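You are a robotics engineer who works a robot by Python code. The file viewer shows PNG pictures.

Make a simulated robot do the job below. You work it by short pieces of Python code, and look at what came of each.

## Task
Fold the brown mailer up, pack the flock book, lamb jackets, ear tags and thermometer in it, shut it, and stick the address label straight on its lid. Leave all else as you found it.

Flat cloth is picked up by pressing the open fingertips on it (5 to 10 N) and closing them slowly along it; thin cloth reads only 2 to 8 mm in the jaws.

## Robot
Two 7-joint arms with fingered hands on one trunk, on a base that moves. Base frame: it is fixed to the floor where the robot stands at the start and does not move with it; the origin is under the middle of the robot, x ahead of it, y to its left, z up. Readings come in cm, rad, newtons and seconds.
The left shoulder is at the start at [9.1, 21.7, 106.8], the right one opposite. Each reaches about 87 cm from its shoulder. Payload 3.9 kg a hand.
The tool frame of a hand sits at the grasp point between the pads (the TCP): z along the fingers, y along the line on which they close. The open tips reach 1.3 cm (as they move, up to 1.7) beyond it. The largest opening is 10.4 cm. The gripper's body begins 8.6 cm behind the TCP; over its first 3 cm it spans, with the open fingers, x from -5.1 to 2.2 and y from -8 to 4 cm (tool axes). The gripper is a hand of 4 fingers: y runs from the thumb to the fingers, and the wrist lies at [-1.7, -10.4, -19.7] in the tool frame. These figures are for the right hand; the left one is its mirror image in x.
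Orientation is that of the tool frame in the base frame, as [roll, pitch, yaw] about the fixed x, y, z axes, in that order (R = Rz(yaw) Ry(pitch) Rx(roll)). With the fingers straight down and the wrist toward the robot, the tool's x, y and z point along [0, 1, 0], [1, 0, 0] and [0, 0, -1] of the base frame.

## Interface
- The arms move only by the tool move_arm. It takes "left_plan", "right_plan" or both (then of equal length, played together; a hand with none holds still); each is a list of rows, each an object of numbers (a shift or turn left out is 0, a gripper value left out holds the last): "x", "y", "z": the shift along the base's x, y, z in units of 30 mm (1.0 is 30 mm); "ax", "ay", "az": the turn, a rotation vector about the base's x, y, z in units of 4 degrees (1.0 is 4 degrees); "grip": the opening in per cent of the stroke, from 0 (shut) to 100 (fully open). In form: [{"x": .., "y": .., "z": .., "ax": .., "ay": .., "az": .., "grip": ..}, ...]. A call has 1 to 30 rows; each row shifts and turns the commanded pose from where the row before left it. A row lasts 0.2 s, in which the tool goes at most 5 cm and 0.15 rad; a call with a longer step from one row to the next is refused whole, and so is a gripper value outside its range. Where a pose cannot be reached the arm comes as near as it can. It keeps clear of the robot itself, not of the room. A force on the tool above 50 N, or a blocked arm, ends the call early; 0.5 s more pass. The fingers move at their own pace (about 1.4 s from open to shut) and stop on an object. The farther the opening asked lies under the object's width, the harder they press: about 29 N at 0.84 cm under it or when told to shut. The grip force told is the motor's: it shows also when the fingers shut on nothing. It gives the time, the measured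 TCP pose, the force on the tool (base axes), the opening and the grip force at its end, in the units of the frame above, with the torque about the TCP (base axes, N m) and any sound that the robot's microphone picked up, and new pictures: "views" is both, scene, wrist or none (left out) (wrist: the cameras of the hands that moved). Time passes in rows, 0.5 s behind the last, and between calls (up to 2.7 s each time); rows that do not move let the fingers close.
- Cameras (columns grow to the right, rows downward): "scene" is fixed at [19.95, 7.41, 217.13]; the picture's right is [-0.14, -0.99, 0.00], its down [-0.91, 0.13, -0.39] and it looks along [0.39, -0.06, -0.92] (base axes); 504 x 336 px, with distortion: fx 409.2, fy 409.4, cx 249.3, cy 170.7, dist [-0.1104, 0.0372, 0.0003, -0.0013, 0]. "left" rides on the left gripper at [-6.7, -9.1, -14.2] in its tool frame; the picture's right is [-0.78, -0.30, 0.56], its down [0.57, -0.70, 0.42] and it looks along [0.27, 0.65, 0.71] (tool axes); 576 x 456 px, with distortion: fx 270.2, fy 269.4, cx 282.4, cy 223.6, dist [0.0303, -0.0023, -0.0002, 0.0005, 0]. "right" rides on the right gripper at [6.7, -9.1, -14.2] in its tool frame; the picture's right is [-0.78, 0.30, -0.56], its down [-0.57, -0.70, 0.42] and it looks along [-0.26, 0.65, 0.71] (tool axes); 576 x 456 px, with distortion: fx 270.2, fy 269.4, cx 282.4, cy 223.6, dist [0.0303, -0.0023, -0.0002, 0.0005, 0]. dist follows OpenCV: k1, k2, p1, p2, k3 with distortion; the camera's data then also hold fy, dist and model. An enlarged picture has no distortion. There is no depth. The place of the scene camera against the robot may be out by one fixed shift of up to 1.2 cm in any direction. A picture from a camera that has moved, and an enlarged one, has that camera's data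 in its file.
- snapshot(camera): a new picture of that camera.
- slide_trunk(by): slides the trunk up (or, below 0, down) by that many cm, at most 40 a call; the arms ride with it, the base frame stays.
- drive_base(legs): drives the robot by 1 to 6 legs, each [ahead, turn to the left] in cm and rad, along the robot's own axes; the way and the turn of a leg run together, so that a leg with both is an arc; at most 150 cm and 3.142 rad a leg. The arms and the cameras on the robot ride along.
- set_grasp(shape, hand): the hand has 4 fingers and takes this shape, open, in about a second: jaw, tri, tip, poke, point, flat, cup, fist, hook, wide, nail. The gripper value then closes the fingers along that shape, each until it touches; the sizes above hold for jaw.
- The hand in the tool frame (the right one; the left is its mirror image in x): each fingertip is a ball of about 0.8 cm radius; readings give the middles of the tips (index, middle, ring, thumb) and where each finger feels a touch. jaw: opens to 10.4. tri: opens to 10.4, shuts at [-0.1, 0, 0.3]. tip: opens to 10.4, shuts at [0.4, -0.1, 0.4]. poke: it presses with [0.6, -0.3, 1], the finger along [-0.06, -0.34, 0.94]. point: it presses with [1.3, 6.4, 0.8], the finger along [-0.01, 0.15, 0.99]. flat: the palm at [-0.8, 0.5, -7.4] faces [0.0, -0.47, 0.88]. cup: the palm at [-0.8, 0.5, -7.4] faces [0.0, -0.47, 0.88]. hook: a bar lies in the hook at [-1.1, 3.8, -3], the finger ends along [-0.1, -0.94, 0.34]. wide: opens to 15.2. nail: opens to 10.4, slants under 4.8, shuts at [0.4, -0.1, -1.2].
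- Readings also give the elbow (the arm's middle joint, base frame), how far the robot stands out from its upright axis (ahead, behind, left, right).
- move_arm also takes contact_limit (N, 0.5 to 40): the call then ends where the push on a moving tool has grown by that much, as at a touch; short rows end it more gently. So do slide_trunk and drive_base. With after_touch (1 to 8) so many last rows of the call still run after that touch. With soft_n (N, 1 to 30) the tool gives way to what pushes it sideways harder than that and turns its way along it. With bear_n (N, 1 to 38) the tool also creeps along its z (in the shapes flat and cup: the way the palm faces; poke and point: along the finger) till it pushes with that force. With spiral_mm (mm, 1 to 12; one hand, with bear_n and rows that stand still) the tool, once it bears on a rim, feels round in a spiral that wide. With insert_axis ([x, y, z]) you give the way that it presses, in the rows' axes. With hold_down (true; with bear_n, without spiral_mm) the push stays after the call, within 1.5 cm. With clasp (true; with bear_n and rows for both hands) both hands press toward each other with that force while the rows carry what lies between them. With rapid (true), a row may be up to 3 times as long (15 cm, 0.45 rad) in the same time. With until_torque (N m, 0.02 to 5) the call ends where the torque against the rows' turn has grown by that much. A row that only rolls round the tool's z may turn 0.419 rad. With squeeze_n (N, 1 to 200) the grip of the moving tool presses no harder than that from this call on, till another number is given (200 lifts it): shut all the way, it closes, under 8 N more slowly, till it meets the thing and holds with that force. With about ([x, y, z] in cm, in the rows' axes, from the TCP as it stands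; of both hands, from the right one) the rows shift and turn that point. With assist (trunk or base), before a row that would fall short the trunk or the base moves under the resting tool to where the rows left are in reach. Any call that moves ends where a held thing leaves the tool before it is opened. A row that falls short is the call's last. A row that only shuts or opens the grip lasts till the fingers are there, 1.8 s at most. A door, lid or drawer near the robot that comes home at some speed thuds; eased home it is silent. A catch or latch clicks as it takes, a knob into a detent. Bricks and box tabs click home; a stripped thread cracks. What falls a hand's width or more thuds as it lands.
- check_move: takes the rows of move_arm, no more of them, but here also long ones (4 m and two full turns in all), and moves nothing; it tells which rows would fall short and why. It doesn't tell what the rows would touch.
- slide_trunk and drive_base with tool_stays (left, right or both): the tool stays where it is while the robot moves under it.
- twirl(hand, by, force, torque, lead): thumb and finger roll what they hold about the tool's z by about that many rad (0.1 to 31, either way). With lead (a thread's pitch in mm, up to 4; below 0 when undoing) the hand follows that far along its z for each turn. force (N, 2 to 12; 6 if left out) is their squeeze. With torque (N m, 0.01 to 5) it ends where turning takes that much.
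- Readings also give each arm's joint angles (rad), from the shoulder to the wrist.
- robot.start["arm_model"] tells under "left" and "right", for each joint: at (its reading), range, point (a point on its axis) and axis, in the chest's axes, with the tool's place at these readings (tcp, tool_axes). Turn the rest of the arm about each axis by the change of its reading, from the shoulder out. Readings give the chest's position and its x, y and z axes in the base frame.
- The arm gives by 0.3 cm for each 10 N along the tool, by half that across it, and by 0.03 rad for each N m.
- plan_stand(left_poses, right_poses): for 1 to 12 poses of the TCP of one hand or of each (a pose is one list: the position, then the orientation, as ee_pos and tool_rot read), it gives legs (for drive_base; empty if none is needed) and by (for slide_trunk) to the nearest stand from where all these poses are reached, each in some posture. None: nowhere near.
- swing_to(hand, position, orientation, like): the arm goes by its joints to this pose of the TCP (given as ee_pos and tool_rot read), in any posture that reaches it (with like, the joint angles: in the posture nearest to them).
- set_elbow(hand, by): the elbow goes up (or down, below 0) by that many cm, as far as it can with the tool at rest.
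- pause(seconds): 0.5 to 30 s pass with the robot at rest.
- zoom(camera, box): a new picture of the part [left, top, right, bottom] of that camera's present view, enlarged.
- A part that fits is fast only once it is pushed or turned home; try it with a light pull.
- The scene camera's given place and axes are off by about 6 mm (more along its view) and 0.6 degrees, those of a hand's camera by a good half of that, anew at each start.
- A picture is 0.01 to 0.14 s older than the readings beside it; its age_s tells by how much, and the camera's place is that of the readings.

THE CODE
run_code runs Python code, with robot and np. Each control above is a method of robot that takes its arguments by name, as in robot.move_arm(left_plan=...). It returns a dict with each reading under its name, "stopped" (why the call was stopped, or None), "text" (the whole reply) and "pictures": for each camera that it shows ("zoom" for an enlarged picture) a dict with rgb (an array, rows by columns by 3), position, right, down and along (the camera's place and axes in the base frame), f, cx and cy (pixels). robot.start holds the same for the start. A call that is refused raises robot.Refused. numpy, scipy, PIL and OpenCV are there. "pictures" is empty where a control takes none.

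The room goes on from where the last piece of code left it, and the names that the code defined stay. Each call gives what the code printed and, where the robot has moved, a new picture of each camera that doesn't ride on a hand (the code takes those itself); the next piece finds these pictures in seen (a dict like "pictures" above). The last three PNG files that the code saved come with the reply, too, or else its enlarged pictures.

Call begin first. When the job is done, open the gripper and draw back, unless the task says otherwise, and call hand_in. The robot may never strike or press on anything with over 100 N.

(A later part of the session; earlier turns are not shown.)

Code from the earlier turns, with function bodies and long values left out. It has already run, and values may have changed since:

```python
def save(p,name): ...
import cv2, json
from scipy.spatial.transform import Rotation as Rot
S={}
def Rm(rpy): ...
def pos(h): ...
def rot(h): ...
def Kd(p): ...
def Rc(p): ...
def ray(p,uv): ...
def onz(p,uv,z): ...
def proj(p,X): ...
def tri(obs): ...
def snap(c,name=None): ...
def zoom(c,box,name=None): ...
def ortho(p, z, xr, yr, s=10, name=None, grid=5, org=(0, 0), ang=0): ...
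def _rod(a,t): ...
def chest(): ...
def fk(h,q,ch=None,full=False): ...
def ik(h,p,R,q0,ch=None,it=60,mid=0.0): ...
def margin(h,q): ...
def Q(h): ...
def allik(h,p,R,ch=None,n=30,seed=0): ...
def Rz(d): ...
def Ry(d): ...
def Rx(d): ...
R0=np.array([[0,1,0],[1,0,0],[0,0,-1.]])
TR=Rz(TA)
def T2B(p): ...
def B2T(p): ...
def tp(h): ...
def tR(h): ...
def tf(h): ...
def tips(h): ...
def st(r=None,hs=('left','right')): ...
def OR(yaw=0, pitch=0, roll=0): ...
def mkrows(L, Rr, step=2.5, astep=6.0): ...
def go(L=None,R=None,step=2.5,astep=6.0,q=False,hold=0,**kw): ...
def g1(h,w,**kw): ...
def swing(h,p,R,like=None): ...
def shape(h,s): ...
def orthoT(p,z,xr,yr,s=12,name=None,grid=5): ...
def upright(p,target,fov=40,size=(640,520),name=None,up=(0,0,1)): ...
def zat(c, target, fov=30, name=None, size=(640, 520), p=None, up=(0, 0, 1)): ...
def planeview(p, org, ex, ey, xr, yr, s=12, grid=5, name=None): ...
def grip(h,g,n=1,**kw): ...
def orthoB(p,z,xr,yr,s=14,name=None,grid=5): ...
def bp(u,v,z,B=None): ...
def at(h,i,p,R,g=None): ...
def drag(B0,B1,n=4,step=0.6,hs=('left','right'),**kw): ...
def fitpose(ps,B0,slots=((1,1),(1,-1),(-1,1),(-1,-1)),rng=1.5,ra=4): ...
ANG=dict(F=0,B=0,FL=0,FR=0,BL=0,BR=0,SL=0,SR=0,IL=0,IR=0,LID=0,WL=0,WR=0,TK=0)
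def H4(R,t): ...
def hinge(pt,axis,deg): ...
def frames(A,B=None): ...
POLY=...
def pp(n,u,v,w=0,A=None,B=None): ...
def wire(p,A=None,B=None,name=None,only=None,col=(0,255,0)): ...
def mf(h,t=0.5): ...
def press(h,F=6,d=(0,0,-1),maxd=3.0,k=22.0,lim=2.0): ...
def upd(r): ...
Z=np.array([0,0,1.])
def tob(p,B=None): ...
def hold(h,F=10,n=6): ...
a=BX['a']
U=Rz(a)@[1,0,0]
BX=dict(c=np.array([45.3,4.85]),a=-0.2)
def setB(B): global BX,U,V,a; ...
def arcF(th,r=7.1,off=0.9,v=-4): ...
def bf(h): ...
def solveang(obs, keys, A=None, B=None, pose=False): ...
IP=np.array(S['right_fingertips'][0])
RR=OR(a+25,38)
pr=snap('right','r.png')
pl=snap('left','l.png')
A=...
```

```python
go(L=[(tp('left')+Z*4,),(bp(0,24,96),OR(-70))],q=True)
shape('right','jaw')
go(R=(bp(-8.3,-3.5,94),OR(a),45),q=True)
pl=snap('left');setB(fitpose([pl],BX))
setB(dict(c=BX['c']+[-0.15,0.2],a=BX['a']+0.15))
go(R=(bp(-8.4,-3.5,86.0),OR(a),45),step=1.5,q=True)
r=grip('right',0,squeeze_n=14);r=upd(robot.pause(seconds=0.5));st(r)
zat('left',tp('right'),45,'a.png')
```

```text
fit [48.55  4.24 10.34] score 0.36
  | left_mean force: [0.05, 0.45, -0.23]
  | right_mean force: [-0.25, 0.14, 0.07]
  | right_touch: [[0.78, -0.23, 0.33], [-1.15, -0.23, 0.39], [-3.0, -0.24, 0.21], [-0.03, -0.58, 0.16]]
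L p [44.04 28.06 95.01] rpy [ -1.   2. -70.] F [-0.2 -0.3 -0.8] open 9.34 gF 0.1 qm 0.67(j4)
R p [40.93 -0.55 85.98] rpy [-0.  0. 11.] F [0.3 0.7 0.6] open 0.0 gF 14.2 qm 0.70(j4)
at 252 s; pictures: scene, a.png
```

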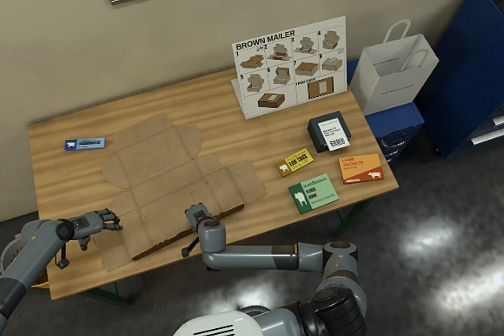

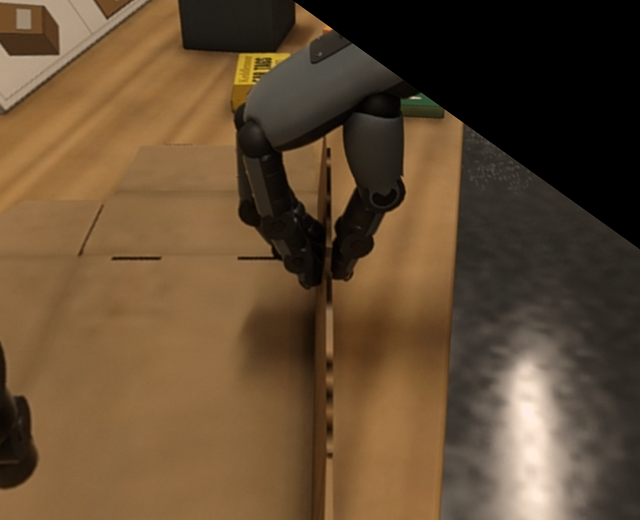

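```python
B1=dict(c=np.array([38.2,5.0]),a=0.0)
drag(BX,B1,step=0.8,hs=('right',))
pl=snap('left');
go(L=(bp(0,22,96,B1),OR(-75)),q=True)
pl=snap('left');setB(fitpose([pl],B1));wire(pl,name='l.png')
```

```text
| right_touch: [[0.81, 0.05, 0.39], [-1.03, -0.3, 0.41], [-2.84, -0.62, 0.02], [0.0, -0.44, 0.15]]
R p [30.    1.56 86.06] rpy [-0. -0.  0.] F [ 0.3  0.6 -1. ] open 0.0 gF 13.9 qm 0.56(j4)
fit [38.89  3.57 -7.88] score 0.28
at 260 s; pictures: scene, l.png
```

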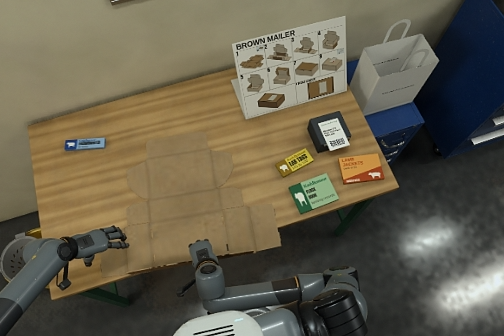

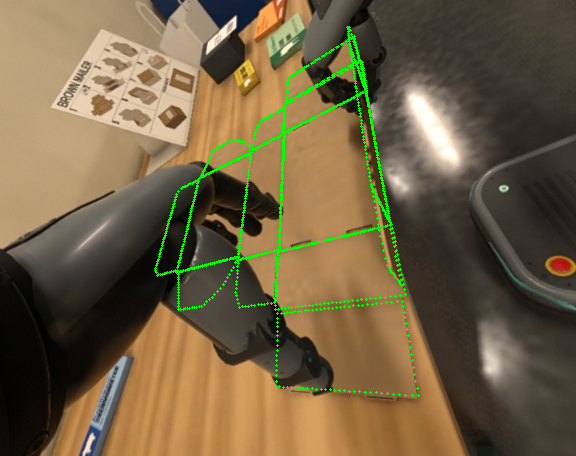

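```python
for i in range(5):
    if BX['a']>-0.8:break
    go(R=(tp('right'),Rz(max(2,-BX['a']*0.8))@tR('right')),astep=1,q=True)
    pl=snap('left');setB(fitpose([pl],BX,rng=2,ra=7))
st();print(S['right_fingertips'],S.get('right_touch'))
wire(pl,name='l.png')
```

```text
fit [38.84  3.57 -7.88] score 0.27
fit [38.62  4.2  -3.37] score 0.29
fit [38.52  4.53 -1.41] score 0.31
fit [38.32  5.12  2.57] score 0.36
L p [38.16 27.25 96.11] rpy [  0.  -0. -75.] F [ 1.2 -0.3  0.2] open 9.34 gF 0.1 qm 0.45(j4)
R p [30.04  1.53 86.09] rpy [-0. -0. 17.] F [-0.1  0.9  1.3] open 0.0 gF 14.4 qm 0.48(j4)
[[0.76, 0.72, 0.39], [-1.12, 0.32, 0.35], [-2.9, -0.04, -0.08], [0.03, -0.97, 0.16]] [[0.93, 0.11, 0.57], [-0.9, -0.3, 0.45], None, [-0.09, -0.4, 0.16]]
at 272 s; pictures: scene, l.png
```

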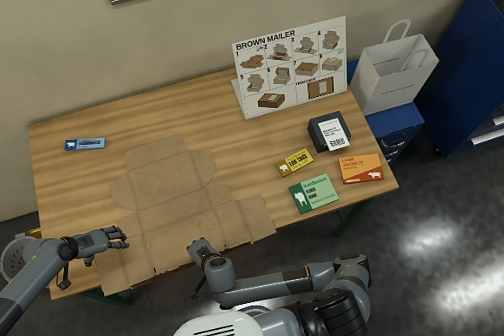

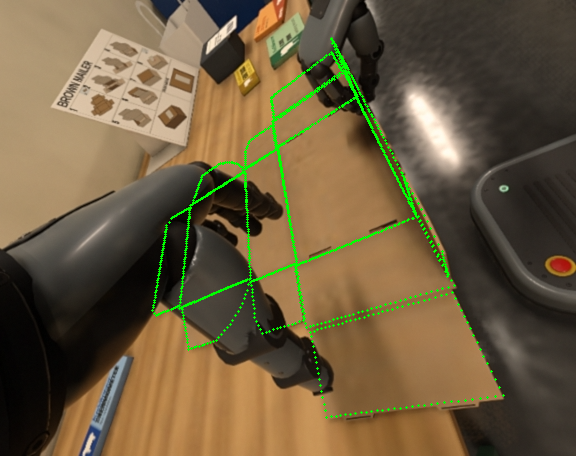

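```python
go(R=(tp('right'),OR(6)),astep=2,q=True)
pl=snap('left');setB(fitpose([pl],BX));setB(dict(c=BX['c']+[-0.15,0.2],a=BX['a']+0.15))
FT={'jaw100':[[1.19,5.95,.35],[-1.18,5.99,.44],[-3.58,5.97,.07],[.07,-5.95,.13]],'jaw40':[[.89,2.71,.37],[-1.13,2.89,.4],[-3.27,2.87,.16],[.02,-2.56,.12]],
 'jaw0':[[.65,.6,.5],[-1.1,.6,.41],[-2.98,.6,.11],[0,-.8,.28]],'point':[[1.3,6.4,0],[-1.1,-.3,-4.5],[-3,-.65,-5.4],[1.8,2.5,-2.8]],
 'poke':[[.55,-.6,.1],[-1.1,-.3,-4.5],[-3,-.65,-5.4],[1.7,-.25,-3.5]],'nail':[[1,3.03,-1.2],[-1.1,-.37,-4.57],[-3,-.69,-5.39],[.06,-3.07,-1.34]],
 'flat':[[1.66,9.45,-2.24],[-1.19,10.48,-1.93],[-3.9,9.72,-2.44],[4.24,5.66,-4.71]]}
def ftj(g): 
    A_,B_=np.array(FT['jaw0']),np.array(FT['jaw100']);return A_+(B_-A_)*g/100
def hsph(h,p,R,ft=None):
    if ft is None: ft=np.array(S[h+'_fingertips'])*([-1,1,1] if h=='left' else 1)
    ft=np.array(FT[ft] if isinstance(ft,str) else ft,float);out=[]
    def cap(a_,b_,r1,r2,n,tag):
        for s in np.linspace(0,1,n): out.append((np.array(a_)*(1-s)+np.array(b_)*s,r1*(1-s)+r2*s,tag))
    for i,x in enumerate((1.0,-1.2,-3.3)):
        k=np.array([x,3.0,-8.0]);t=ft[i];d=t-k;L=np.linalg.norm(d);n=np.array([0,d[2],-d[1]]);n/=np.linalg.norm(n)
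        m=(k+t)/2+n*np.sqrt(max(0,4.55**2-L*L/4))
        cap(k,m,1.05,0.95,5,'f%dp'%i);cap(m,t,0.95,0.8,6,'f%d'%i);cap([x,2.5,-8.6],[x*0.7-0.5,-4.5,-12.5],1.3,1.8,6,'palm')
    t=ft[3];b=np.array([0.6,-2.7,-9.0]);d=t-b;L=np.linalg.norm(d);n=np.array([0,-d[2],d[1]]);n/=np.linalg.norm(n)
    m=(b+t)/2+n*np.sqrt(max(0,4.95**2-L*L/4));cap(b,m,1.6,1.2,5,'thp');cap(m,t,1.0,0.8,6,'th')
    cap([-1.7,-6.5,-14.5],[-1.7,-10.4,-19.7],3.6,5.0,3,'wrist');cap([1.5,-7.5,-14],[6.7,-9.1,-14.2],1,1,3,'stalk');out.append((np.array([7.0,-9.6,-14.8]),2.3,'cam'))
    P=np.array([o[0] for o in out])*([-1,1,1] if h=='left' else 1)
    return np.array(p)+P@R.T,np.array([o[1] for o in out]),[o[2] for o in out]
def pdist(P,M,poly):
    L=(P-M[:3,3])@M[:3,:3];c=np.array(poly,np.float32)
    d=np.array([max(0,-cv2.pointPolygonTest(c,(float(x),float(y)),True)) for x,y in L[:,:2]]);return np.hypot(d,L[:,2])
def clear(h,w,ft=None,A=None,B=None,thr=0.6,other=None,M=None):
    P,r,tg=hsph(h,w[0],w[1],ft);M=M or frames(A or ANG,B);res={}
    for n,poly in POLY.items():
        d=pdist(P,M[n],poly)-r-0.1
        for i in np.where(d<thr)[0]: res[(n,tg[i])]=min(res.get((n,tg[i]),9),round(float(d[i]),1))
    d=np.where(P[:,0]>33.4,P[:,2]-80,np.hypot(np.maximum(P[:,2]-80,0),33.4-P[:,0]))-r
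    for i in np.where(d<thr)[0]: res[('table',tg[i])]=min(res.get(('table',tg[i]),9),round(float(d[i]),1))
    if other is not None:
        P2,r2,t2=other;D=np.linalg.norm(P[:,None]-P2[None],axis=2)-r[:,None]-r2[None];i,j=np.unravel_index(D.argmin(),D.shape);res[('hand',tg[i],t2[j])]=round(float(D.min()),1)
    return res
def now(h): return hsph(h,tp(h),tR(h))
wl=(bp(13.5,2,81.4),OR(a-105))
pg=tob(tp('right'));print(pg)
def tiltw(t):
    Mx=hinge([8.1,0,80.1],[0,1,0],t);p=(Mx@[*pg,1])[:3];return (bp(*p),OR(a+3,-t*0.55))
for t in(0,20,35,45,50):
    B=dict(BX);B['M']=hinge([8.1,0,0],[0,1,0],t);A=dict(ANG);A['B']=t
    print(t,clear('left',wl,'jaw100',A,B,1.5,hsph('right',*tiltw(t),'jaw0')),clear('right',tiltw(t),'jaw0',A,B,0.3))
print(robot.check_move(right_plan=mkrows(None,[tiltw(t) for t in(15,30,45)])['right'])['text'])
```

```text
fit [38.16  5.11  2.53] score 0.37
[-8.32 -3.42 86.08]
0 {('B', 'f0'): 0.1, ('B', 'f1'): -0.0, ('B', 'f2'): 0.3, ('B', 'th'): 0.3, ('LID', 'f2'): 0.7, ('LID', 'th'): 0.9, ('table', 'f0'): 0.3, ('table', 'f1'): 0.2, ('table', 'f2'): 0.5, ('table', 'th'): 0.5, ('hand', 'f0p', 'f2p'): 14.7} {('F', 'f0'): -0.3, ('F', 'f1'): -0.2, ('F', 'f2'): -0.1, ('F', 'th'): -0.2}
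20 {('B', 'f0'): 0.1, ('B', 'f1'): -0.0, ('B', 'f2'): 0.3, ('B', 'th'): 0.3, ('LID', 'f2'): 0.7, ('LID', 'th'): 0.9, ('table', 'f0'): 0.3, ('table', 'f1'): 0.2, ('table', 'f2'): 0.5, ('table', 'th'): 0.5, ('hand', 'palm', 'f0p'): 12.3} {('F', 'f0'): -0.2, ('F', 'f1'): -0.1, ('F', 'f2'): -0.0, ('F', 'th'): -0.2}
35 {('B', 'f0'): 0.1, ('B', 'f1'): -0.0, ('B', 'f2'): 0.3, ('B', 'th'): 0.3, ('LID', 'f2'): 0.7, ('LID', 'th'): 0.9, ('table', 'f0'): 0.3, ('table', 'f1'): 0.2, ('table', 'f2'): 0.5, ('table', 'th'): 0.5, ('hand', 'palm', 'f0p'): 10.0} {('F', 'f0'): -0.1, ('F', 'f1'): -0.1, ('F', 'f2'): -0.1, ('F', 'th'): -0.3}
45 {('B', 'f0'): 0.1, ('B', 'f1'): -0.0, ('B', 'f2'): 0.3, ('B', 'th'): 0.3, ('LID', 'f2'): 0.7, ('LID', 'th'): 0.9, ('table', 'f0'): 0.3, ('table', 'f1'): 0.2, ('table', 'f2'): 0.5, ('table', 'th'): 0.5, ('hand', 'palm', 'f0p'): 8.7} {('F', 'f0'): -0.1, ('F', 'f1'): -0.1, ('F', 'f2'): -0.1, ('F', 'th'): -0.3}
50 {('B', 'f0'): 0.1, ('B', 'f1'): -0.0, ('B', 'f2'): 0.3, ('B', 'th'): 0.3, ('LID', 'f2'): 0.7, ('LID', 'th'): 0.9, ('table', 'f0'): 0.3, ('table', 'f1'): 0.2, ('table', 'f2'): 0.5, ('table', 'th'): 0.5, ('hand', 'palm', 'f0p'): 8.0} {('F', 'f0'): -0.1, ('F', 'f1'): -0.1, ('F', 'f2'): -0.1, ('F', 'th'): -0.3}
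every row is in reach
right fingertips at the last pose, as now bent (base frame): [[54.8, 20.5, 95.4], [55.3, 18.7, 95.4], [55.7, 16.9, 95.9], [53.8, 19.4, 96.2]]
at 277 s; pictures: scene
```

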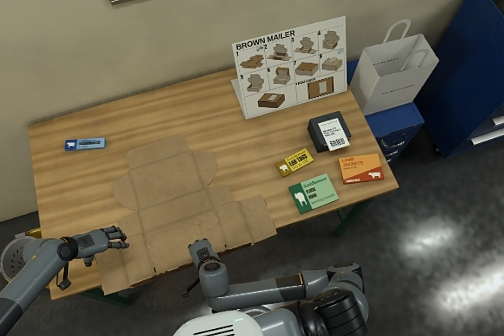

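```python
wl=(bp(12.3,2,81.9),OR(a-98))
B=dict(BX);B['M']=hinge([8.1,0,0],[0,1,0],52);A=dict(ANG);A['B']=52
print(clear('left',wl,'jaw100',A,B,0.2,hsph('right',*tiltw(52),'jaw0')))
go(L=[(wl[0]+Z*8,wl[1],100),wl],q=True);hold('left',15,12)
for t in(10,25,40,52):
    r=go(R=[tiltw(t-7),tiltw(t)],step=0.7,astep=2,q=True,hold=3)
    print(t,bf('right'),bf('left'),S.get('right_touch'))
    if r['stopped']:break
snap('left','l.png')
```

```text
{('hand', 'palm', 'f0p'): 6.7}
  | left_mean force: [-2.19, 3.18, 12.76]
  | left_touch: [-, [0.95, 6.15, 1.16], -, [-0.05, -6.01, 0.9]]
  | right_mean force: [-0.07, -0.42, -0.14]
  | right_touch: [[0.78, -0.14, 0.44], [-1.07, -0.32, 0.53], [-2.93, -0.56, -0.09], [-0.09, -0.47, 0.17]]
L p [50.19  7.99 81.38] rpy [  1.  -1. -96.] F [-2.5  5.2 15.2] open 9.77 gF 0.0 qm 0.89(j5)
10 [-0.1 -1.  -1.7] [-0.9  4.3 14.7] [[0.81, -0.08, 0.4], [-1.15, -0.31, 0.36], [-2.81, -0.4, -0.07], [-0.01, -0.51, 0.25]]
25 [-2.1 -2.9 -1.9] [-0.7  4.6 14.7] [[0.8, -0.05, 0.33], [-1.03, -0.32, 0.29], [-2.95, -0.37, -0.22], [-0.03, -0.53, 0.29]]
40 [-2.5 -4.7 -1.4] [ 0.2  4.4 14.6] [[0.85, -0.25, 0.27], [-1.14, -0.24, 0.22], [-2.86, -0.28, -0.34], [0.0, -0.58, 0.45]]
52 [-3.9 -7.4  1.2] [ 1.   4.7 15.2] [[0.66, -0.2, 0.19], [-1.09, -0.3, 0.2], [-2.89, -0.14, -0.36], [-0.1, -0.65, 0.57]]
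at 297 s; pictures: scene, l.png
```

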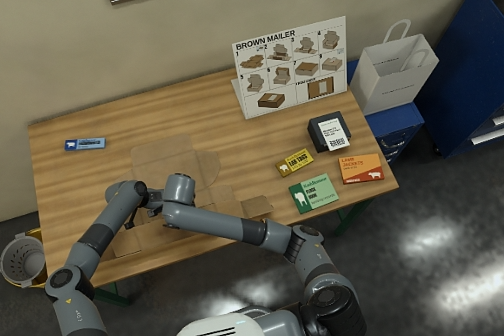

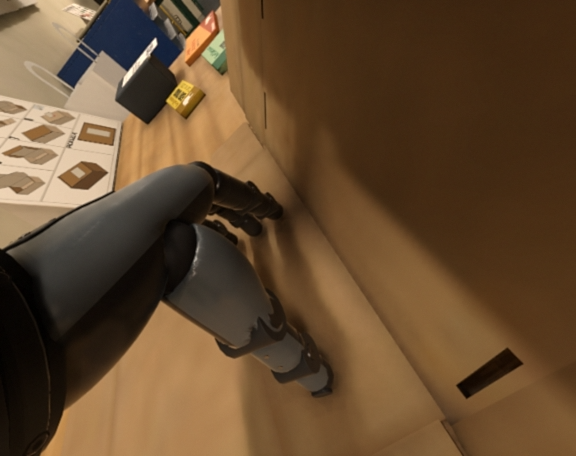

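```python
for t in(42,32):
    r=go(R=[tiltw(t)],step=0.7,astep=2,q=True,hold=3)
    print(t,bf('right'),bf('left'))
go(L=[(tp('left')+Z*3+U*2,),(bp(16,22,98),OR(-95))],q=True,step=1.5)
print(mf('right'));snap('left','a.png')
go(R=[tiltw(t) for t in(24,16,8,0)],step=0.7,astep=2,q=True,hold=3);print(bf('right'))
go(L=(bp(3,26,97),OR(-80)),q=True)
pl=snap('left','l.png')
```

```text
42 [-2.  -5.5  0.4] [ 0.3  5.9 15.9]
32 [-1.2 -1.4  0.6] [ 0.2  5.5 15.8]
[-0.06  0.09 -0.49]
[ 0.2 -0.5  0.5]
at 312 s; pictures: scene, a.png, l.png
```

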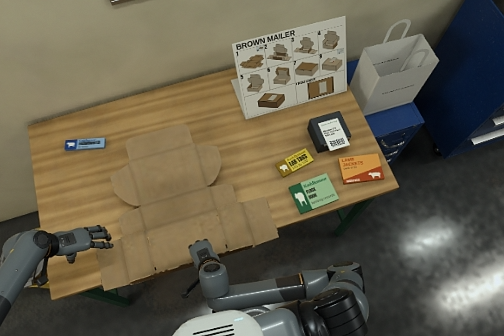

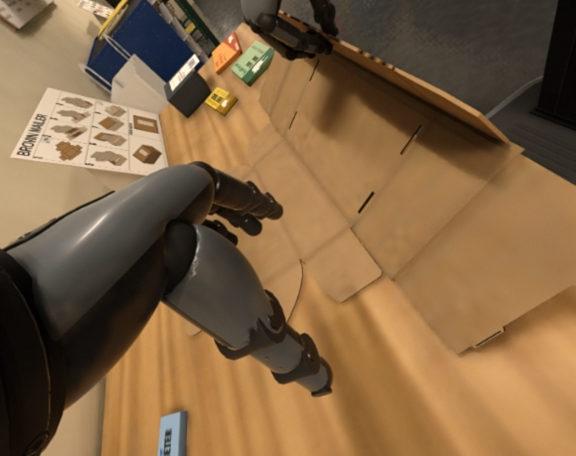

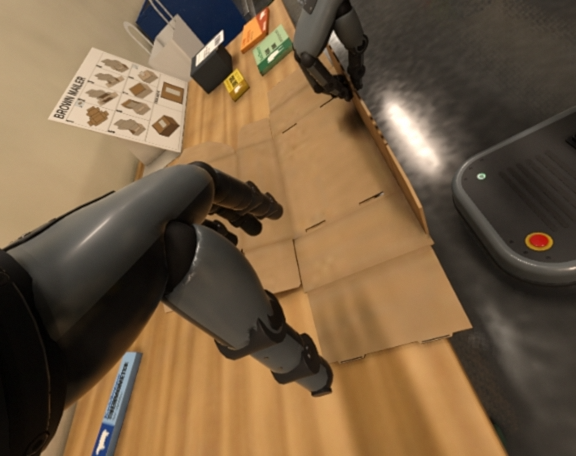

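```python
grip('right',45,squeeze_n=200)
go(R=[(tp('right')+Z*7,),(bp(3,-22,97),OR(80),100)],q=True)
pl=snap('left','l.png');pr=snap('right','r.png')
B=fitpose([pl,pr],dict(c=BX['c'],a=-1),rng=2,ra=7)
```

```text
fit [40.04  3.25  5.9 ] score 0.11
fit [38.2   7.31 -7.31] score 0.14
at 319 s; pictures: scene, l.png, r.png
```

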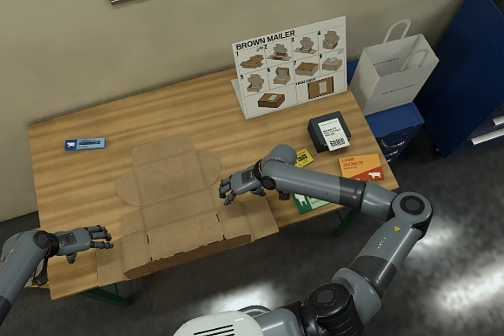

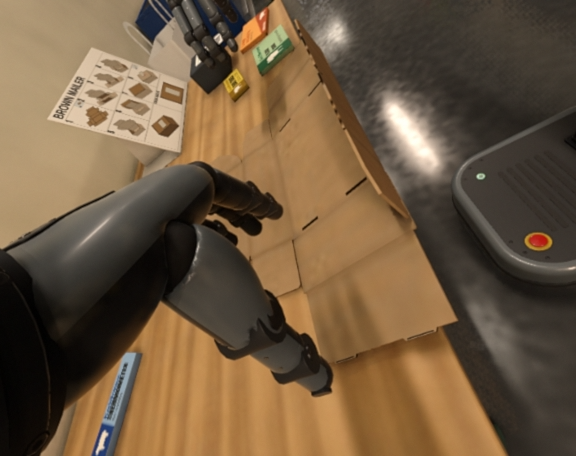

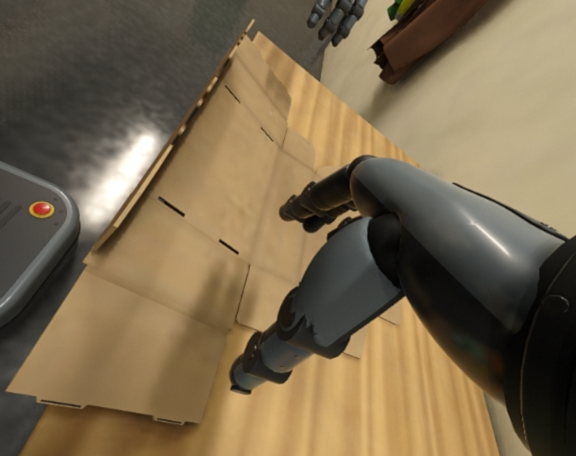

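```python
setB(dict(c=np.array([38.3,5.0]),a=-2.0))
A=dict(ANG);A['B']=116;A['LID']=5
def level(R,ft,i=0,j=3):
    # pitch so that tips i and j are level
    t=np.array(ft,float);d=R@(t[i]-t[j]);ax=np.cross(d,Z);ax/=np.linalg.norm(ax)
    return Rot.from_rotvec(-ax*np.arcsin(d[2]/np.linalg.norm(d))).as_matrix()@R
for yaw in(70,80,90):
  for lean in(15,25,35):
    for u in(-2,0,1.5):
        R=level(Rz(a)@Ry(-lean)@OR(yaw),FT['jaw100'])
        p=bp(u,-1,0);p[2]=81.1-(R@np.array(FT['jaw100'][0]))[2]
        c=clear('right',(p,R),'jaw100',A,thr=1.5)
        c={k:v for k,v in c.items() if k[0] not in('floor','table')}
        q,e=ik('right',T2B(p),TR@R,Q('right'),None,60,0.3)
        print(yaw,lean,u,sorted(c.items(),key=lambda x:x[1])[:3],'ik %.1f m %.2f'%(e,margin('right',q).min()))
```

```text
70 15 -2 [(('TK', 'wrist'), -0.4), (('LID', 'wrist'), -0.1), (('WR', 'wrist'), 0.3)] ik 0.0 m 0.74
70 15 0 [(('TK', 'wrist'), -2.2), (('LID', 'wrist'), -2.1), (('WR', 'wrist'), -1.6)] ik 0.0 m 0.79
70 15 1.5 [(('LID', 'wrist'), -3.4), (('TK', 'wrist'), -3.4), (('WR', 'wrist'), -2.9)] ik 0.0 m 0.82
70 25 -2 [(('F', 'thp'), 0.1), (('F', 'palm'), 1.2), (('F', 'th'), 1.4)] ik 0.0 m 0.76
70 25 0 [(('LID', 'f2p'), 0.3), (('LID', 'f2'), 0.3), (('B', 'f2p'), 0.4)] ik 0.0 m 0.80
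70 25 1.5 [(('B', 'f2p'), -1.0), (('B', 'f2'), -1.0), (('LID', 'f2p'), -0.9)] ik 0.0 m 0.84
70 35 -2 [(('F', 'thp'), -1.3), (('F', 'palm'), -0.3), (('F', 'th'), 0.9)] ik 0.0 m 0.81
70 35 0 [(('B', 'f2'), 0.6), (('F', 'thp'), 0.7), (('F', 'palm'), 0.8)] ik 0.0 m 0.84
70 35 1.5 [(('B', 'f2'), -0.8), (('LID', 'f2p'), -0.2), (('LID', 'f2'), -0.2)] ik 0.0 m 0.83
80 15 -2 [(('TK', 'wrist'), -1.8), (('LID', 'wrist'), -1.6), (('WR', 'wrist'), -1.4)] ik 0.0 m 0.73
80 15 0 [(('LID', 'wrist'), -3.5), (('TK', 'wrist'), -3.5), (('WR', 'wrist'), -3.3)] ik 0.0 m 0.77
80 15 1.5 [(('LID', 'wrist'), -4.8), (('WR', 'wrist'), -4.6), (('TK', 'wrist'), -4.2)] ik 0.0 m 0.81
80 25 -2 [(('F', 'thp'), 0.3), (('F', 'palm'), 0.9), (('TK', 'wrist'), 1.5)] ik 0.0 m 0.74
80 25 0 [(('LID', 'wrist'), -0.2), (('TK', 'wrist'), -0.2), (('WR', 'wrist'), -0.0)] ik 0.0 m 0.78
80 25 1.5 [(('LID', 'wrist'), -1.5), (('TK', 'wrist'), -1.5), (('WR', 'wrist'), -1.4)] ik 0.0 m 0.81
80 35 -2 [(('F', 'thp'), -1.2), (('F', 'palm'), -0.7), (('F', 'f0p'), 0.4)] ik 0.0 m 0.79
80 35 0 [(('F', 'palm'), 0.7), (('F', 'thp'), 0.8), (('B', 'f2'), 1.3)] ik 0.0 m 0.82
80 35 1.5 [(('B', 'f2'), -0.1), (('LID', 'f2p'), 0.5), (('LID', 'f2'), 0.5)] ik 0.0 m 0.85
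90 15 -2 [(('LID', 'wrist'), -3.3), (('WR', 'wrist'), -3.2), (('TK', 'wrist'), -3.1)] ik 0.0 m 0.73
90 15 0 [(('WR', 'wrist'), -5.0), (('LID', 'wrist'), -4.7), (('TK', 'wrist'), -3.8)] ik 0.0 m 0.78
90 15 1.5 [(('WR', 'wrist'), -3.9), (('LID', 'wrist'), -3.8), (('TK', 'wrist'), -2.8)] ik 0.0 m 0.82
90 25 -2 [(('LID', 'wrist'), 0.1), (('TK', 'wrist'), 0.1), (('WR', 'wrist'), 0.3)] ik 0.0 m 0.72
90 25 0 [(('LID', 'wrist'), -1.7), (('WR', 'wrist'), -1.6), (('TK', 'wrist'), -1.5)] ik 0.0 m 0.76
90 25 1.5 [(('WR', 'wrist'), -3.0), (('LID', 'wrist'), -2.9), (('TK', 'wrist'), -2.6)] ik 0.0 m 0.79
90 35 -2 [(('F', 'palm'), -0.8), (('F', 'thp'), -0.8), (('F', 'f0p'), -0.0)] ik 0.0 m 0.75
90 35 0 [(('F', 'palm'), 0.9), (('F', 'thp'), 1.2)] ik 0.0 m 0.79
90 35 1.5 [(('LID', 'wrist'), 0.5), (('WR', 'wrist'), 0.5), (('B', 'f2'), 0.6)] ik 0.0 m 0.82
at 319 s; pictures: none, as the robot has not moved
```

```python
FJ=np.array(FT['jaw100'])
def holdpose(h,u,v,yaw,lean,z=81.2,ft=None,leanax=None):
    ft=np.array(FJ if ft is None else ft)*([-1,1,1] if h=='left' else 1)
    R=level(Rz(a)@(Ry(-lean) if leanax is None else leanax)@OR(yaw),ft); m=(ft[0]+ft[3])/2
    return (bp(u,v,z)-R@m,R,None)
go(R=[holdpose('right',1.5,-1,85,0,96),holdpose('right',1.0,-1,85,0,87)],q=True)
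go(R=[holdpose('right',0.5,-1,85,5,81.6),holdpose('right',-0.3,-1,85,18,81.5),holdpose('right',-0.8,-1,85,32,81.4)],step=1,astep=3,hold=3)
pl=snap('left','l.png');B=fitpose([pl],BX,rng=2,ra=6)
```

```text
| left_mean force: [-0.02, 0.32, -0.09]
  | right_mean force: [0.01, -0.33, 0.35]
R p [37.85  3.83 81.95] rpy [-32.  -3.  84.] F [0.  0.2 0.3] open 9.6 gF 0.1 qm 0.77(j4)
fit [38.81  4.4   1.21] score 0.29
at 330 s; pictures: scene, l.png
```

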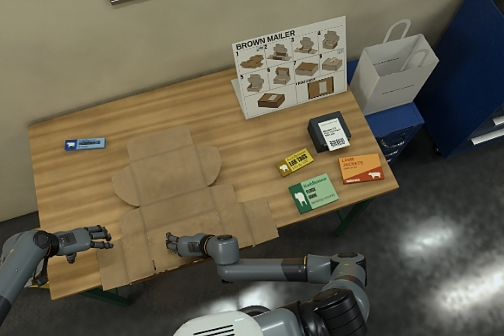

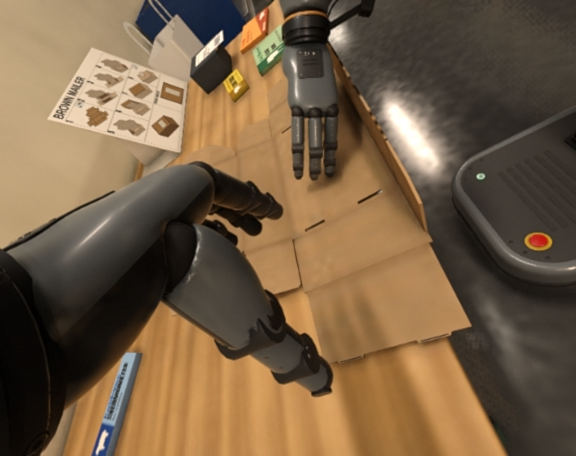

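```python
def hold(h,F=10,n=8,axis=None):
    kw={} if axis is None else {'insert_axis':[float(x) for x in TR@np.array(axis,float)]}
    r=upd(robot.move_arm(**{h+'_plan':[{'x':0.0}]*n},bear_n=F,hold_down=True,**kw)); st(r,(h,)); return r
go(R=holdpose('right',0.0,-1,85,32,81.3),q=True)
try: hold('right',12,12,(0,0,-1))
except robot.Refused as e: print(e)
go(L=(bp(18,32,92),OR(-100,15)),q=True)
pl=snap('left','l.png');B=fitpose([pl],B)
sc=zoom('scene',[90,110,290,300],'z.png')
```

```text
| left_mean force: [0.03, -0.05, -0.19]
  | right_mean force: [-0.87, -0.72, 10.78]
  | right_touch: [[1.6, 6.17, 0.7], -, -, [0.36, -6.75, 0.67]]
R p [38.76  3.98 81.3 ] rpy [-32.  -3.  84.] F [-0.5 -1.7 14.2] open 9.61 gF 0.1 qm 0.82(j4)
  | left hand out of reach, approached as far as the arm can: row 6 (row 6: the arm is stretched; short by 0.4 cm and 0.017 rad)
  | right_touch: [[1.61, 5.59, 1.11], -, -, [0.56, -6.74, 0.78]]
L p [52.48 35.09 93.35] rpy [ -0. -11. -94.] F [-0.7  0.6  1.2] open 10.19 gF 0.0 qm 0.42(j4)
fit [38.15  4.62 -0.71] score 0.31
at 340 s; pictures: scene, l.png, z.png
```

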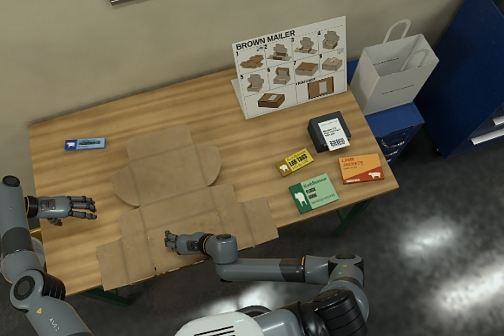

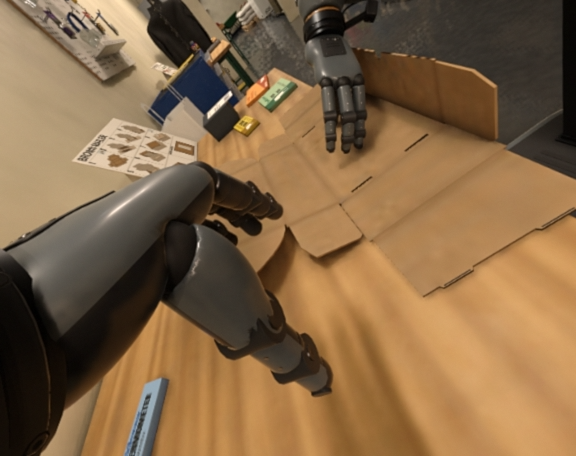

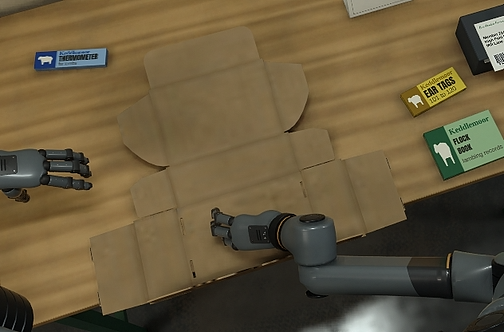

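```python
SCD=np.array([-0.73,-1.28,-2.0])
_snap,_zoom=snap,zoom
def snap(c,name=None):
    p=dict(robot.snapshot(camera=c)['pictures'][c])
    if c=='scene': p['position']=np.array(p['position'])+SCD
    if name: save(p,name)
    return p
def zoom(c,box,name=None):
    p=dict(robot.zoom(camera=c,box=[int(x) for x in box])['pictures']['zoom'])
    if c=='scene': p['position']=np.array(p['position'])+SCD
    if name: save(p,name)
    return p
setB(dict(c=B['c']+[-0.15,0.2],a=B['a']+0.15))
sc['position']=np.array(sc['position'])+SCD
A=dict(ANG);A['B']=20
A,_=solveang([(pl,'BL',(8.45,20.2),(362,236)),(pl,'BL',(14.8,20.2),(320,258)),(pl,'B',(16.4,12.4),(287,227))],['B'],A);ANG.update(A)
wire(sc,name='z.png')
def SH(phi,beta,h='left'):
    s=1 if h=='left' else -1
    return Rz(a)@Ry(90-phi)@Rz(-beta*s)@Rx(-90*s)@R0
def backpt(th,r,v,off=0.9):
    t=np.radians(th);return bp(8.1+r*np.cos(t)+off*np.sin(t),v,80.1+r*np.sin(t)-off*np.cos(t))
FL_=FJ*[-1,1,1]
def wback(th,r,v,phi,beta,i=1): 
    R=SH(phi,beta);return (backpt(th,r,v)-R@FL_[i],R,None)
for cz in(131.7,122,115):
  ch=(np.r_[chest()[0][:2],cz],chest()[1]);q=Q('left')
  for th,r,v,phi,beta in[(ANG['B'],21,22,30,10),(ANG['B'],21,12,30,10),(45,19,11,50,10),(70,16,10,70,10),(90,13,9,85,10),(113,12,9,105,10)]:
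    w=wback(th,r,v,phi,beta);A=dict(ANG);A['B']=th
    q,e=ik('left',T2B(w[0]),TR@w[1],q,ch,80,0.3)
    print(cz,round(th),q,'e %.1f m %.2f'%(e,margin('left',q).min()),clear('left',w,'jaw100',A,other=now('right')) if cz>130 else B2T(fk('left',q,ch,True)[2][3]))
```

```text
{'B': 16.6}  res [ 4.  0. -3.  0.  2. -0.]
131.7 17 [ 0.78  0.5   0.04  0.46  1.56 -1.48  0.77] e 10.4 m 0.43 {('hand', 'f2', 'f2'): 26.8}
131.7 17 [ 0.82  0.37 -0.02  0.46  1.56 -1.36  0.8 ] e 7.2 m 0.43 {('LID', 'f0'): -0.5, ('LID', 'f1'): 0.0, ('TK', 'f0'): 0.5, ('WL', 'f0p'): 0.3, ('WL', 'f0'): -0.6, ('WL', 'f1p'): -0.9, ('WL', 'f1'): -0.1, ('WL', 'f2p'): -0.3, ('hand', 'f2', 'f2'): 22.0}
131.7 45 [ 0.49  0.41  0.02  1.03  1.66 -1.3   0.7 ] e 0.0 m 0.70 {('LID', 'f0'): -0.2, ('LID', 'f1'): -0.0, ('LID', 'f2'): 0.3, ('WL', 'f0p'): -1.0, ('WL', 'f0'): -0.2, ('WL', 'palm'): 0.1, ('WL', 'f1p'): -0.9, ('WL', 'f1'): -0.1, ('WL', 'f2p'): -1.0, ('WL', 'f2'): 0.3, ('hand', 'f2', 'f2'): 17.6}
131.7 70 [ 0.11  0.4   0.05  1.49  1.78 -1.19  0.43] e 0.0 m 0.81 {('LID', 'f0'): 0.0, ('LID', 'f1'): -0.0, ('LID', 'f2'): 0.0, ('WL', 'f0p'): -1.0, ('WL', 'f0'): 0.0, ('WL', 'palm'): -0.4, ('WL', 'f1p'): -0.9, ('WL', 'f1'): -0.1, ('WL', 'f2p'): -1.1, ('WL', 'f2'): 0.3, ('hand', 'f2', 'f2'): 12.2}
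131.7 90 [-0.05  0.33  0.09  1.54  1.88 -1.22  0.04] e 0.0 m 0.73 {('LID', 'f0'): 0.2, ('LID', 'f1'): -0.1, ('LID', 'f2'): -0.2, ('WL', 'f0p'): -1.1, ('WL', 'f0'): 0.3, ('WL', 'palm'): -0.6, ('WL', 'f1p'): -0.9, ('WL', 'f1'): -0.1, ('WL', 'f2p'): -0.8, ('WL', 'f2'): 0.2, ('hand', 'f2', 'f2'): 7.2}
131.7 113 [-0.1   0.25  0.15  1.41  2.01 -1.38 -0.48] e 0.0 m 0.63 {('B', 'f2'): 0.6, ('LID', 'f0'): 0.3, ('LID', 'f1'): -0.1, ('LID', 'f2'): -0.3, ('WL', 'f0p'): -0.9, ('WL', 'f0'): 0.4, ('WL', 'palm'): -0.8, ('WL', 'f1p'): -0.9, ('WL', 'f1'): -0.1, ('WL', 'f2p'): -0.5, ('WL', 'f2'): 0.0, ('hand', 'f2', 'f2'): 4.1}
122 17 [ 0.89  0.56  0.06  0.46  1.56 -1.56  0.87] e 6.0 m 0.43 [ 24.97  33.72 110.3 ]
122 17 [ 0.86  0.43  0.    0.58  1.55 -1.43  0.96] e 2.8 m 0.55 [ 25.19  30.32 108.18]
122 45 [ 0.43  0.54 -0.02  1.36  1.72 -1.26  0.99] e 0.0 m 0.74 [ 15.26  35.88 101.08]
122 70 [ 0.08  0.5   0.07  1.77  1.78 -1.15  0.71] e 0.0 m 0.75 [ 5.41 36.3  97.16]
122 90 [-0.11  0.41  0.1   1.86  1.86 -1.14  0.32] e 0.0 m 0.65 [-0.52 34.07 95.48]
122 113 [-0.21  0.31  0.15  1.79  2.01 -1.26 -0.21] e 0.0 m 0.71 [-3.75 31.43 94.67]
115 17 [ 0.97  0.6   0.06  0.46  1.56 -1.62  0.95] e 3.5 m 0.39 [ 26.02  34.14 105.94]
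115 17 [ 0.98  0.45  0.07  0.53  1.49 -1.51  1.02] e 0.0 m 0.49 [ 27.01  30.18 104.49]
115 45 [ 0.46  0.62 -0.02  1.5   1.75 -1.26  1.16] e 0.0 m 0.75 [15.54 37.78 95.65]
115 70 [ 0.11  0.58  0.1   1.91  1.77 -1.13  0.9 ] e 0.0 m 0.61 [ 6.12 38.08 91.42]
115 90 [-0.1   0.47  0.14  2.03  1.84 -1.1   0.52] e 0.0 m 0.48 [-0.36 35.69 89.26]
115 113 [-0.24  0.35  0.19  2.    2.   -1.19 -0.02] e 0.0 m 0.51 [-4.59 32.51 88.18]
at 340 s; pictures: z.png
```

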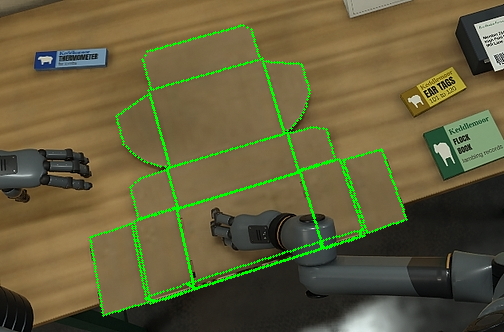

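```python
NL=np.array(FT['nail'])*[-1,1,1]
def wback(th,r=18,v=17.9,off=0.9):
    R=Rz(a)@Ry(-(th*0.75-5))@OR(-90,30);return (backpt(th,r,v,off)-R@NL[3],R,None)
def chAt(X,z,Y=None):
    c=B2T(chest()[0]);return (T2B([X,c[1] if Y is None else Y,z]),chest()[1])
print(B2T(chest()[0]))
for X,cz in((-2,120),(0,122)):
  ch=chAt(X,cz);q=Q('left')
  for th in(17,45,70,90,113):
    w=wback(th);A=dict(ANG);A['B']=th
    q,e=ik('left',T2B(w[0]),TR@w[1],q,ch,80,0.3)
    print(cz,round(th),q,'e %.1f m %.2f'%(e,margin('left',q).min()),B2T(fk('left',q,ch,True)[2][3]),clear('left',w,'nail',A,other=now('right')) if X<0 else '')
  q,e=ik('right',pos('right'),rot('right'),Q('right'),ch,80,0.3);print('R',q,e,margin('right',q).min())
```

```text
[ -7.12  -0.07 131.66]
120 17 [ 0.94  0.43 -0.03  0.51  1.57 -1.62 -1.83] e 0.0 m 0.39 [ 31.51  29.93 108.04] {('WL', 'th'): -0.5, ('hand', 'f0', 'f2'): 20.2}
120 45 [ 0.44  0.64 -0.06  1.48  1.8  -1.4  -1.7 ] e 0.0 m 0.61 [ 20.31  38.06 100.62] {('WL', 'th'): -0.5, ('hand', 'f0p', 'f2p'): 18.0}
120 70 [ 0.12  0.65  0.11  1.94  1.81 -1.29 -1.84] e 0.0 m 0.58 [11.42 39.81 97.72] {('WL', 'th'): -0.5, ('hand', 'f0', 'f2p'): 14.7}
120 90 [-0.15  0.55  0.25  2.2   1.84 -1.26 -2.08] e 0.0 m 0.31 [ 3.37 38.08 95.71] {('WL', 'th'): -0.4, ('hand', 'f0', 'f2p'): 12.2}
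120 113 [-0.44  0.35  0.34  2.36  1.9  -1.34 -2.52] e 0.0 m 0.16 [-5.7  32.47 94.85] {('WL', 'f2p'): 0.6, ('WL', 'f2'): 0.6, ('WL', 'th'): -0.4, ('hand', 'f0', 'f2p'): 10.2}
R [ 0.23  0.66 -1.17  2.18  0.   -0.84 -0.15] 0.00014371197614338849 0.33093863476377994
122 17 [ 0.78  0.46 -0.1   0.73  1.66 -1.58 -1.77] e 0.0 m 0.43 [ 30.64  31.7  106.51] 
122 45 [ 0.36  0.64 -0.05  1.54  1.8  -1.38 -1.72] e 0.0 m 0.63 [ 20.24  38.42 101.53] 
122 70 [ 0.04  0.64  0.12  1.98  1.81 -1.28 -1.88] e 0.0 m 0.54 [11.1  39.66 99.1 ] 
122 90 [-0.23  0.53  0.25  2.23  1.84 -1.27 -2.14] e 0.0 m 0.29 [ 2.92 37.39 97.54] 
122 113 [-0.52  0.32  0.33  2.36  1.91 -1.36 -2.6 ] e 0.0 m 0.15 [-5.84 31.37 97.36] 
R [ 0.17  0.66 -1.2   2.16 -0.09 -0.8  -0.13] 0.0001551369410873566 0.3524978426296661
at 340 s; pictures: none, as the robot has not moved
```

```python
shape('left','nail');grip('left',44)
go(L=(bp(10,32,98),OR(-90,20)),q=True)
r=upd(robot.slide_trunk(by=-11,tool_stays='right'));st(r)
r=upd(robot.drive_base(legs=[[6.5,0]],tool_stays='right'));st(r)
hold('right',14,10,(0,0,-1))
w0=wback(12,17.5,23);w1=wback(12,17.5,18.0)
go(L=[(w0[0]+Z*4,w0[1]),w0])
pl=snap('left','l.png');print(tob(tips('left')))
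sc=zoom('scene',[90,110,290,300]);wire(sc,name='z.png')
```

```text
| right_touch: [[1.62, 5.59, 1.06], -, -, [0.36, -6.56, 0.75]]
L p [48.36 36.63 87.05] rpy [ -0. -20. -90.] F [-0.3 -0.8 -0.4] open 4.59 gF 0.2 qm 0.39(j5)
R p [38.65  4.26 81.72] rpy [-32.  -4.  84.] F [-1.6  0.8 11.9] open 9.15 gF 0.1 qm 0.47(j4)
  | right_touch: [[1.62, 5.69, 1.05], -, -, [0.36, -6.51, 0.76]]
L p [54.8  36.69 87.13] rpy [ -0. -20. -90.] F [-1.1  0.4 -0.4] open 4.59 gF 0.0 qm 0.39(j5)
R p [38.56  4.18 81.76] rpy [-32.  -4.  84.] F [-0.8  0.1 12.6] open 9.1 gF 0.1 qm 0.34(j4)
  | left_mean force: [-0.2, -0.16, -0.01]
  | right_mean force: [-0.69, -1.21, 13.6]
  | right_touch: [[1.62, 5.66, 1.11], -, -, [0.42, -6.49, 0.97]]
R p [38.56  4.17 81.75] rpy [-33.  -4.  84.] F [ 0.4 -1.1 12.5] open 9.04 gF 0.0 qm 0.34(j4)
  | left hand out of reach, approached as far as the arm can: row 7 (row 7: the arm is stretched; short by 0.8 cm and 0.017 rad)
  | right_touch: [[1.52, 5.29, 0.95], -, -, [0.39, -6.49, 0.87]]
L p [63.07 24.85 87.21] rpy [  5. -29. -93.] F [ 0.9 -0.1 -0.2] open 4.59 gF 0.0 qm 0.31(j6)
[[23.73 18.26 89.53]
 [25.73 22.88 91.09]
 [27.57 23.58 91.79]
 [24.92 23.64 86.72]]
at 359 s; pictures: scene, l.png, z.png
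```

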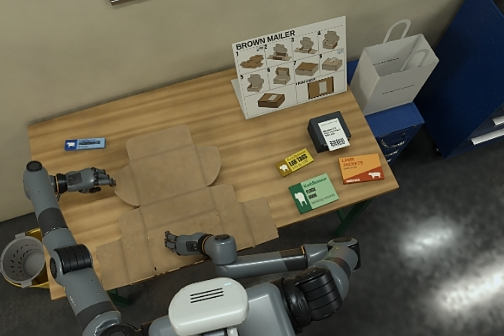

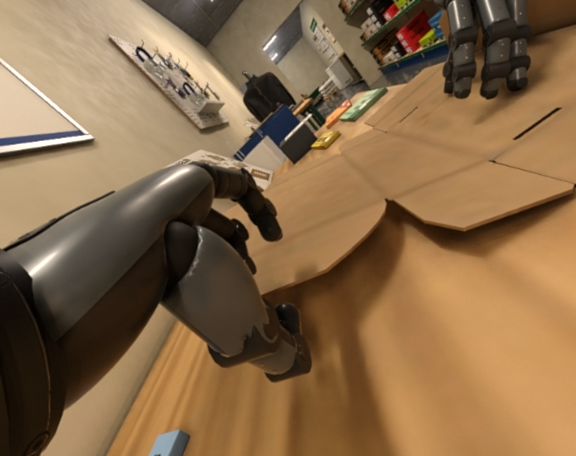

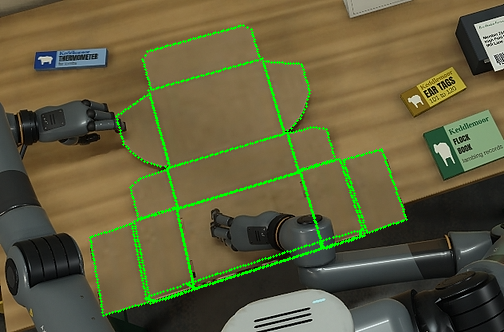

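```python
def wback(th,r=17,v=18.0,off=0.9):
    R=Rz(a)@Ry(-(th*0.75-5))@OR(np.interp(th,[17,50],[-68,-90]),30);return (backpt(th,r,v,off)-R@NL[3],R,None)
A=dict(ANG)
w0=wback(13,17,22.5);w1=wback(13,17,18.0)
print(clear('left',w0,'nail'),clear('left',w1,'nail'))
go(L=[(w0[0]+Z*3,w0[1]),w0],step=1.5)
go(L=w1,step=0.7)
print(tob(tips('left')))
go(L=wback(25),step=0.6,hold=4);print(bf('left'),S.get('left_touch'))
pl=snap('left','l.png')
```

```text
{('WL', 'f0'): -0.2} {('LID', 'f0'): 0.2, ('WL', 'f0'): -0.2, ('WL', 'th'): 0.1}
  | right_touch: [[1.58, 5.64, 1.11], -, -, [0.53, -6.58, 0.85]]
L p [64.61 24.05 83.38] rpy [  5. -32. -71.] F [ 0.   0.7 -0.2] open 4.59 gF 0.1 qm 0.79(j6)
  | right_touch: [[1.62, 5.81, 1.06], -, -, [0.4, -6.52, 0.83]]
L p [64.37 19.32 83.43] rpy [  5. -32. -71.] F [ 0.6  0.7 -0.4] open 4.59 gF 0.1 qm 0.88(j6)
[[25.86 12.55 85.83]
 [25.96 17.64 87.19]
 [27.39 19.   87.87]
 [25.04 17.86 82.78]]
  | left_mean force: [0.29, -0.11, -0.26]
  | left_touch: [-, -, -, [-0.09, -2.78, -1.82]]
  | right_mean force: [-0.31, 0.06, 13.43]
  | right_touch: [[1.59, 5.68, 1.11], -, -, [0.41, -6.63, 0.78]]
L p [62.94 19.63 87.1 ] rpy [ 15. -33. -82.] F [ 0.2 -0.1  0.2] open 4.56 gF 0.0 qm 0.86(j6)
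[ 0.3 -0.2 -0.3] [None, None, None, [-0.09, -2.78, -1.82]]
at 369 s; pictures: scene, l.png
```

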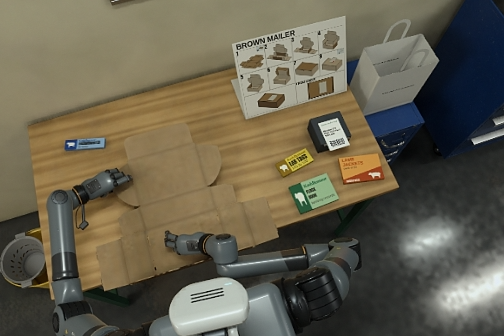

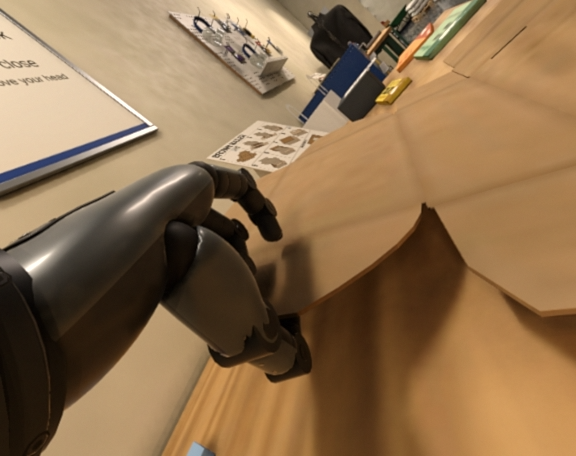

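```python
for th in(40,55,70,85):
    r=go(L=[wback(th-7.5),wback(th,v=17.8)],step=0.8,astep=3,q=True,hold=4)
    print(th,tob(tips('left')[3]),bf('left'),bf('right'),S.get('left_touch'))
    if r['stopped'] or not S.get('left_touch'):break
pl=snap('left','l.png');pr=snap('right','r.png')
```

```text
40 [21.58 17.85 90.41] [ 0.5  0.5 -0.6] [-0.5 -0.7 13.8] [None, None, None, [-0.2, -2.73, -1.88]]
55 [18.68 17.75 93.41] [ 1.   0.9 -1.1] [-0.5 -1.1 14.3] [None, None, None, [-0.22, -2.71, -1.76]]
70 [14.92 17.9  95.65] [ 0.9  0.7 -1. ] [-1.  -0.9 14.3] [None, None, None, [-0.19, -2.74, -1.74]]
85 [10.64 17.92 96.89] [ 1.6  0.6 -0.5] [-1.1  1.4 13. ] [None, None, None, [-0.22, -2.6, -1.64]]
at 383 s; pictures: scene, l.png, r.png
```

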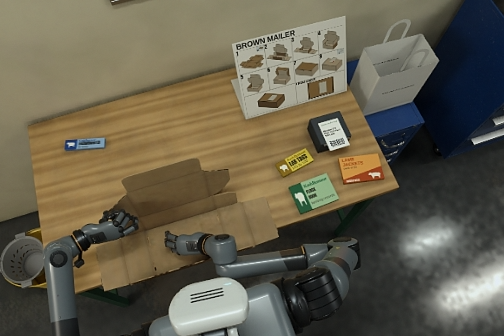

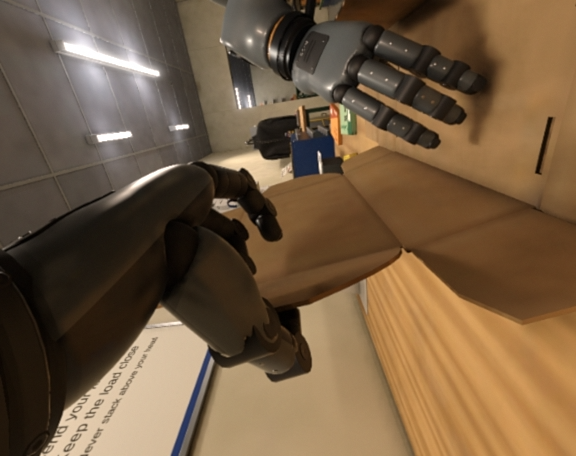

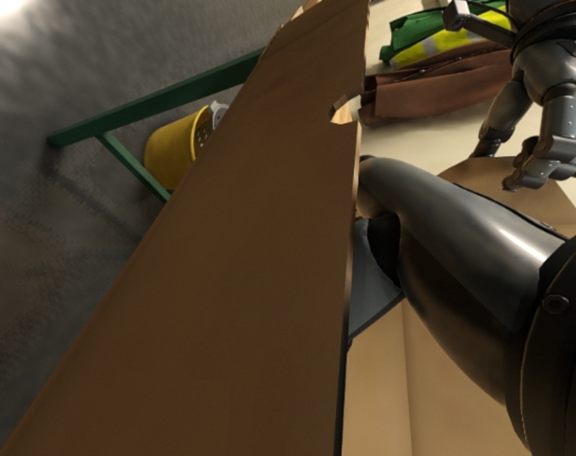

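```python
A=dict(ANG);A['B']=70;A['LID']=10;A['WL']=10
A,_=solveang([(pl,'BL',(14.8,20.2),(524,321)),(pl,'BL',(16.0,17.8),(463,297)),(pl,'B',(16.4,12.4),(406,250)),(pl,'B',(16.4,-12.4),(343,175))],['B'],A)
sc=zoom('scene',[90,120,290,300],'a.png');wire(sc,A,name='z.png');wire(pl,A,name='l.png')
```

```text
{'B': 74.1}  res [ 8.  1.  4. -2.  7. -2.  2. -3.]
at 385 s; pictures: a.png, z.png, l.png
```

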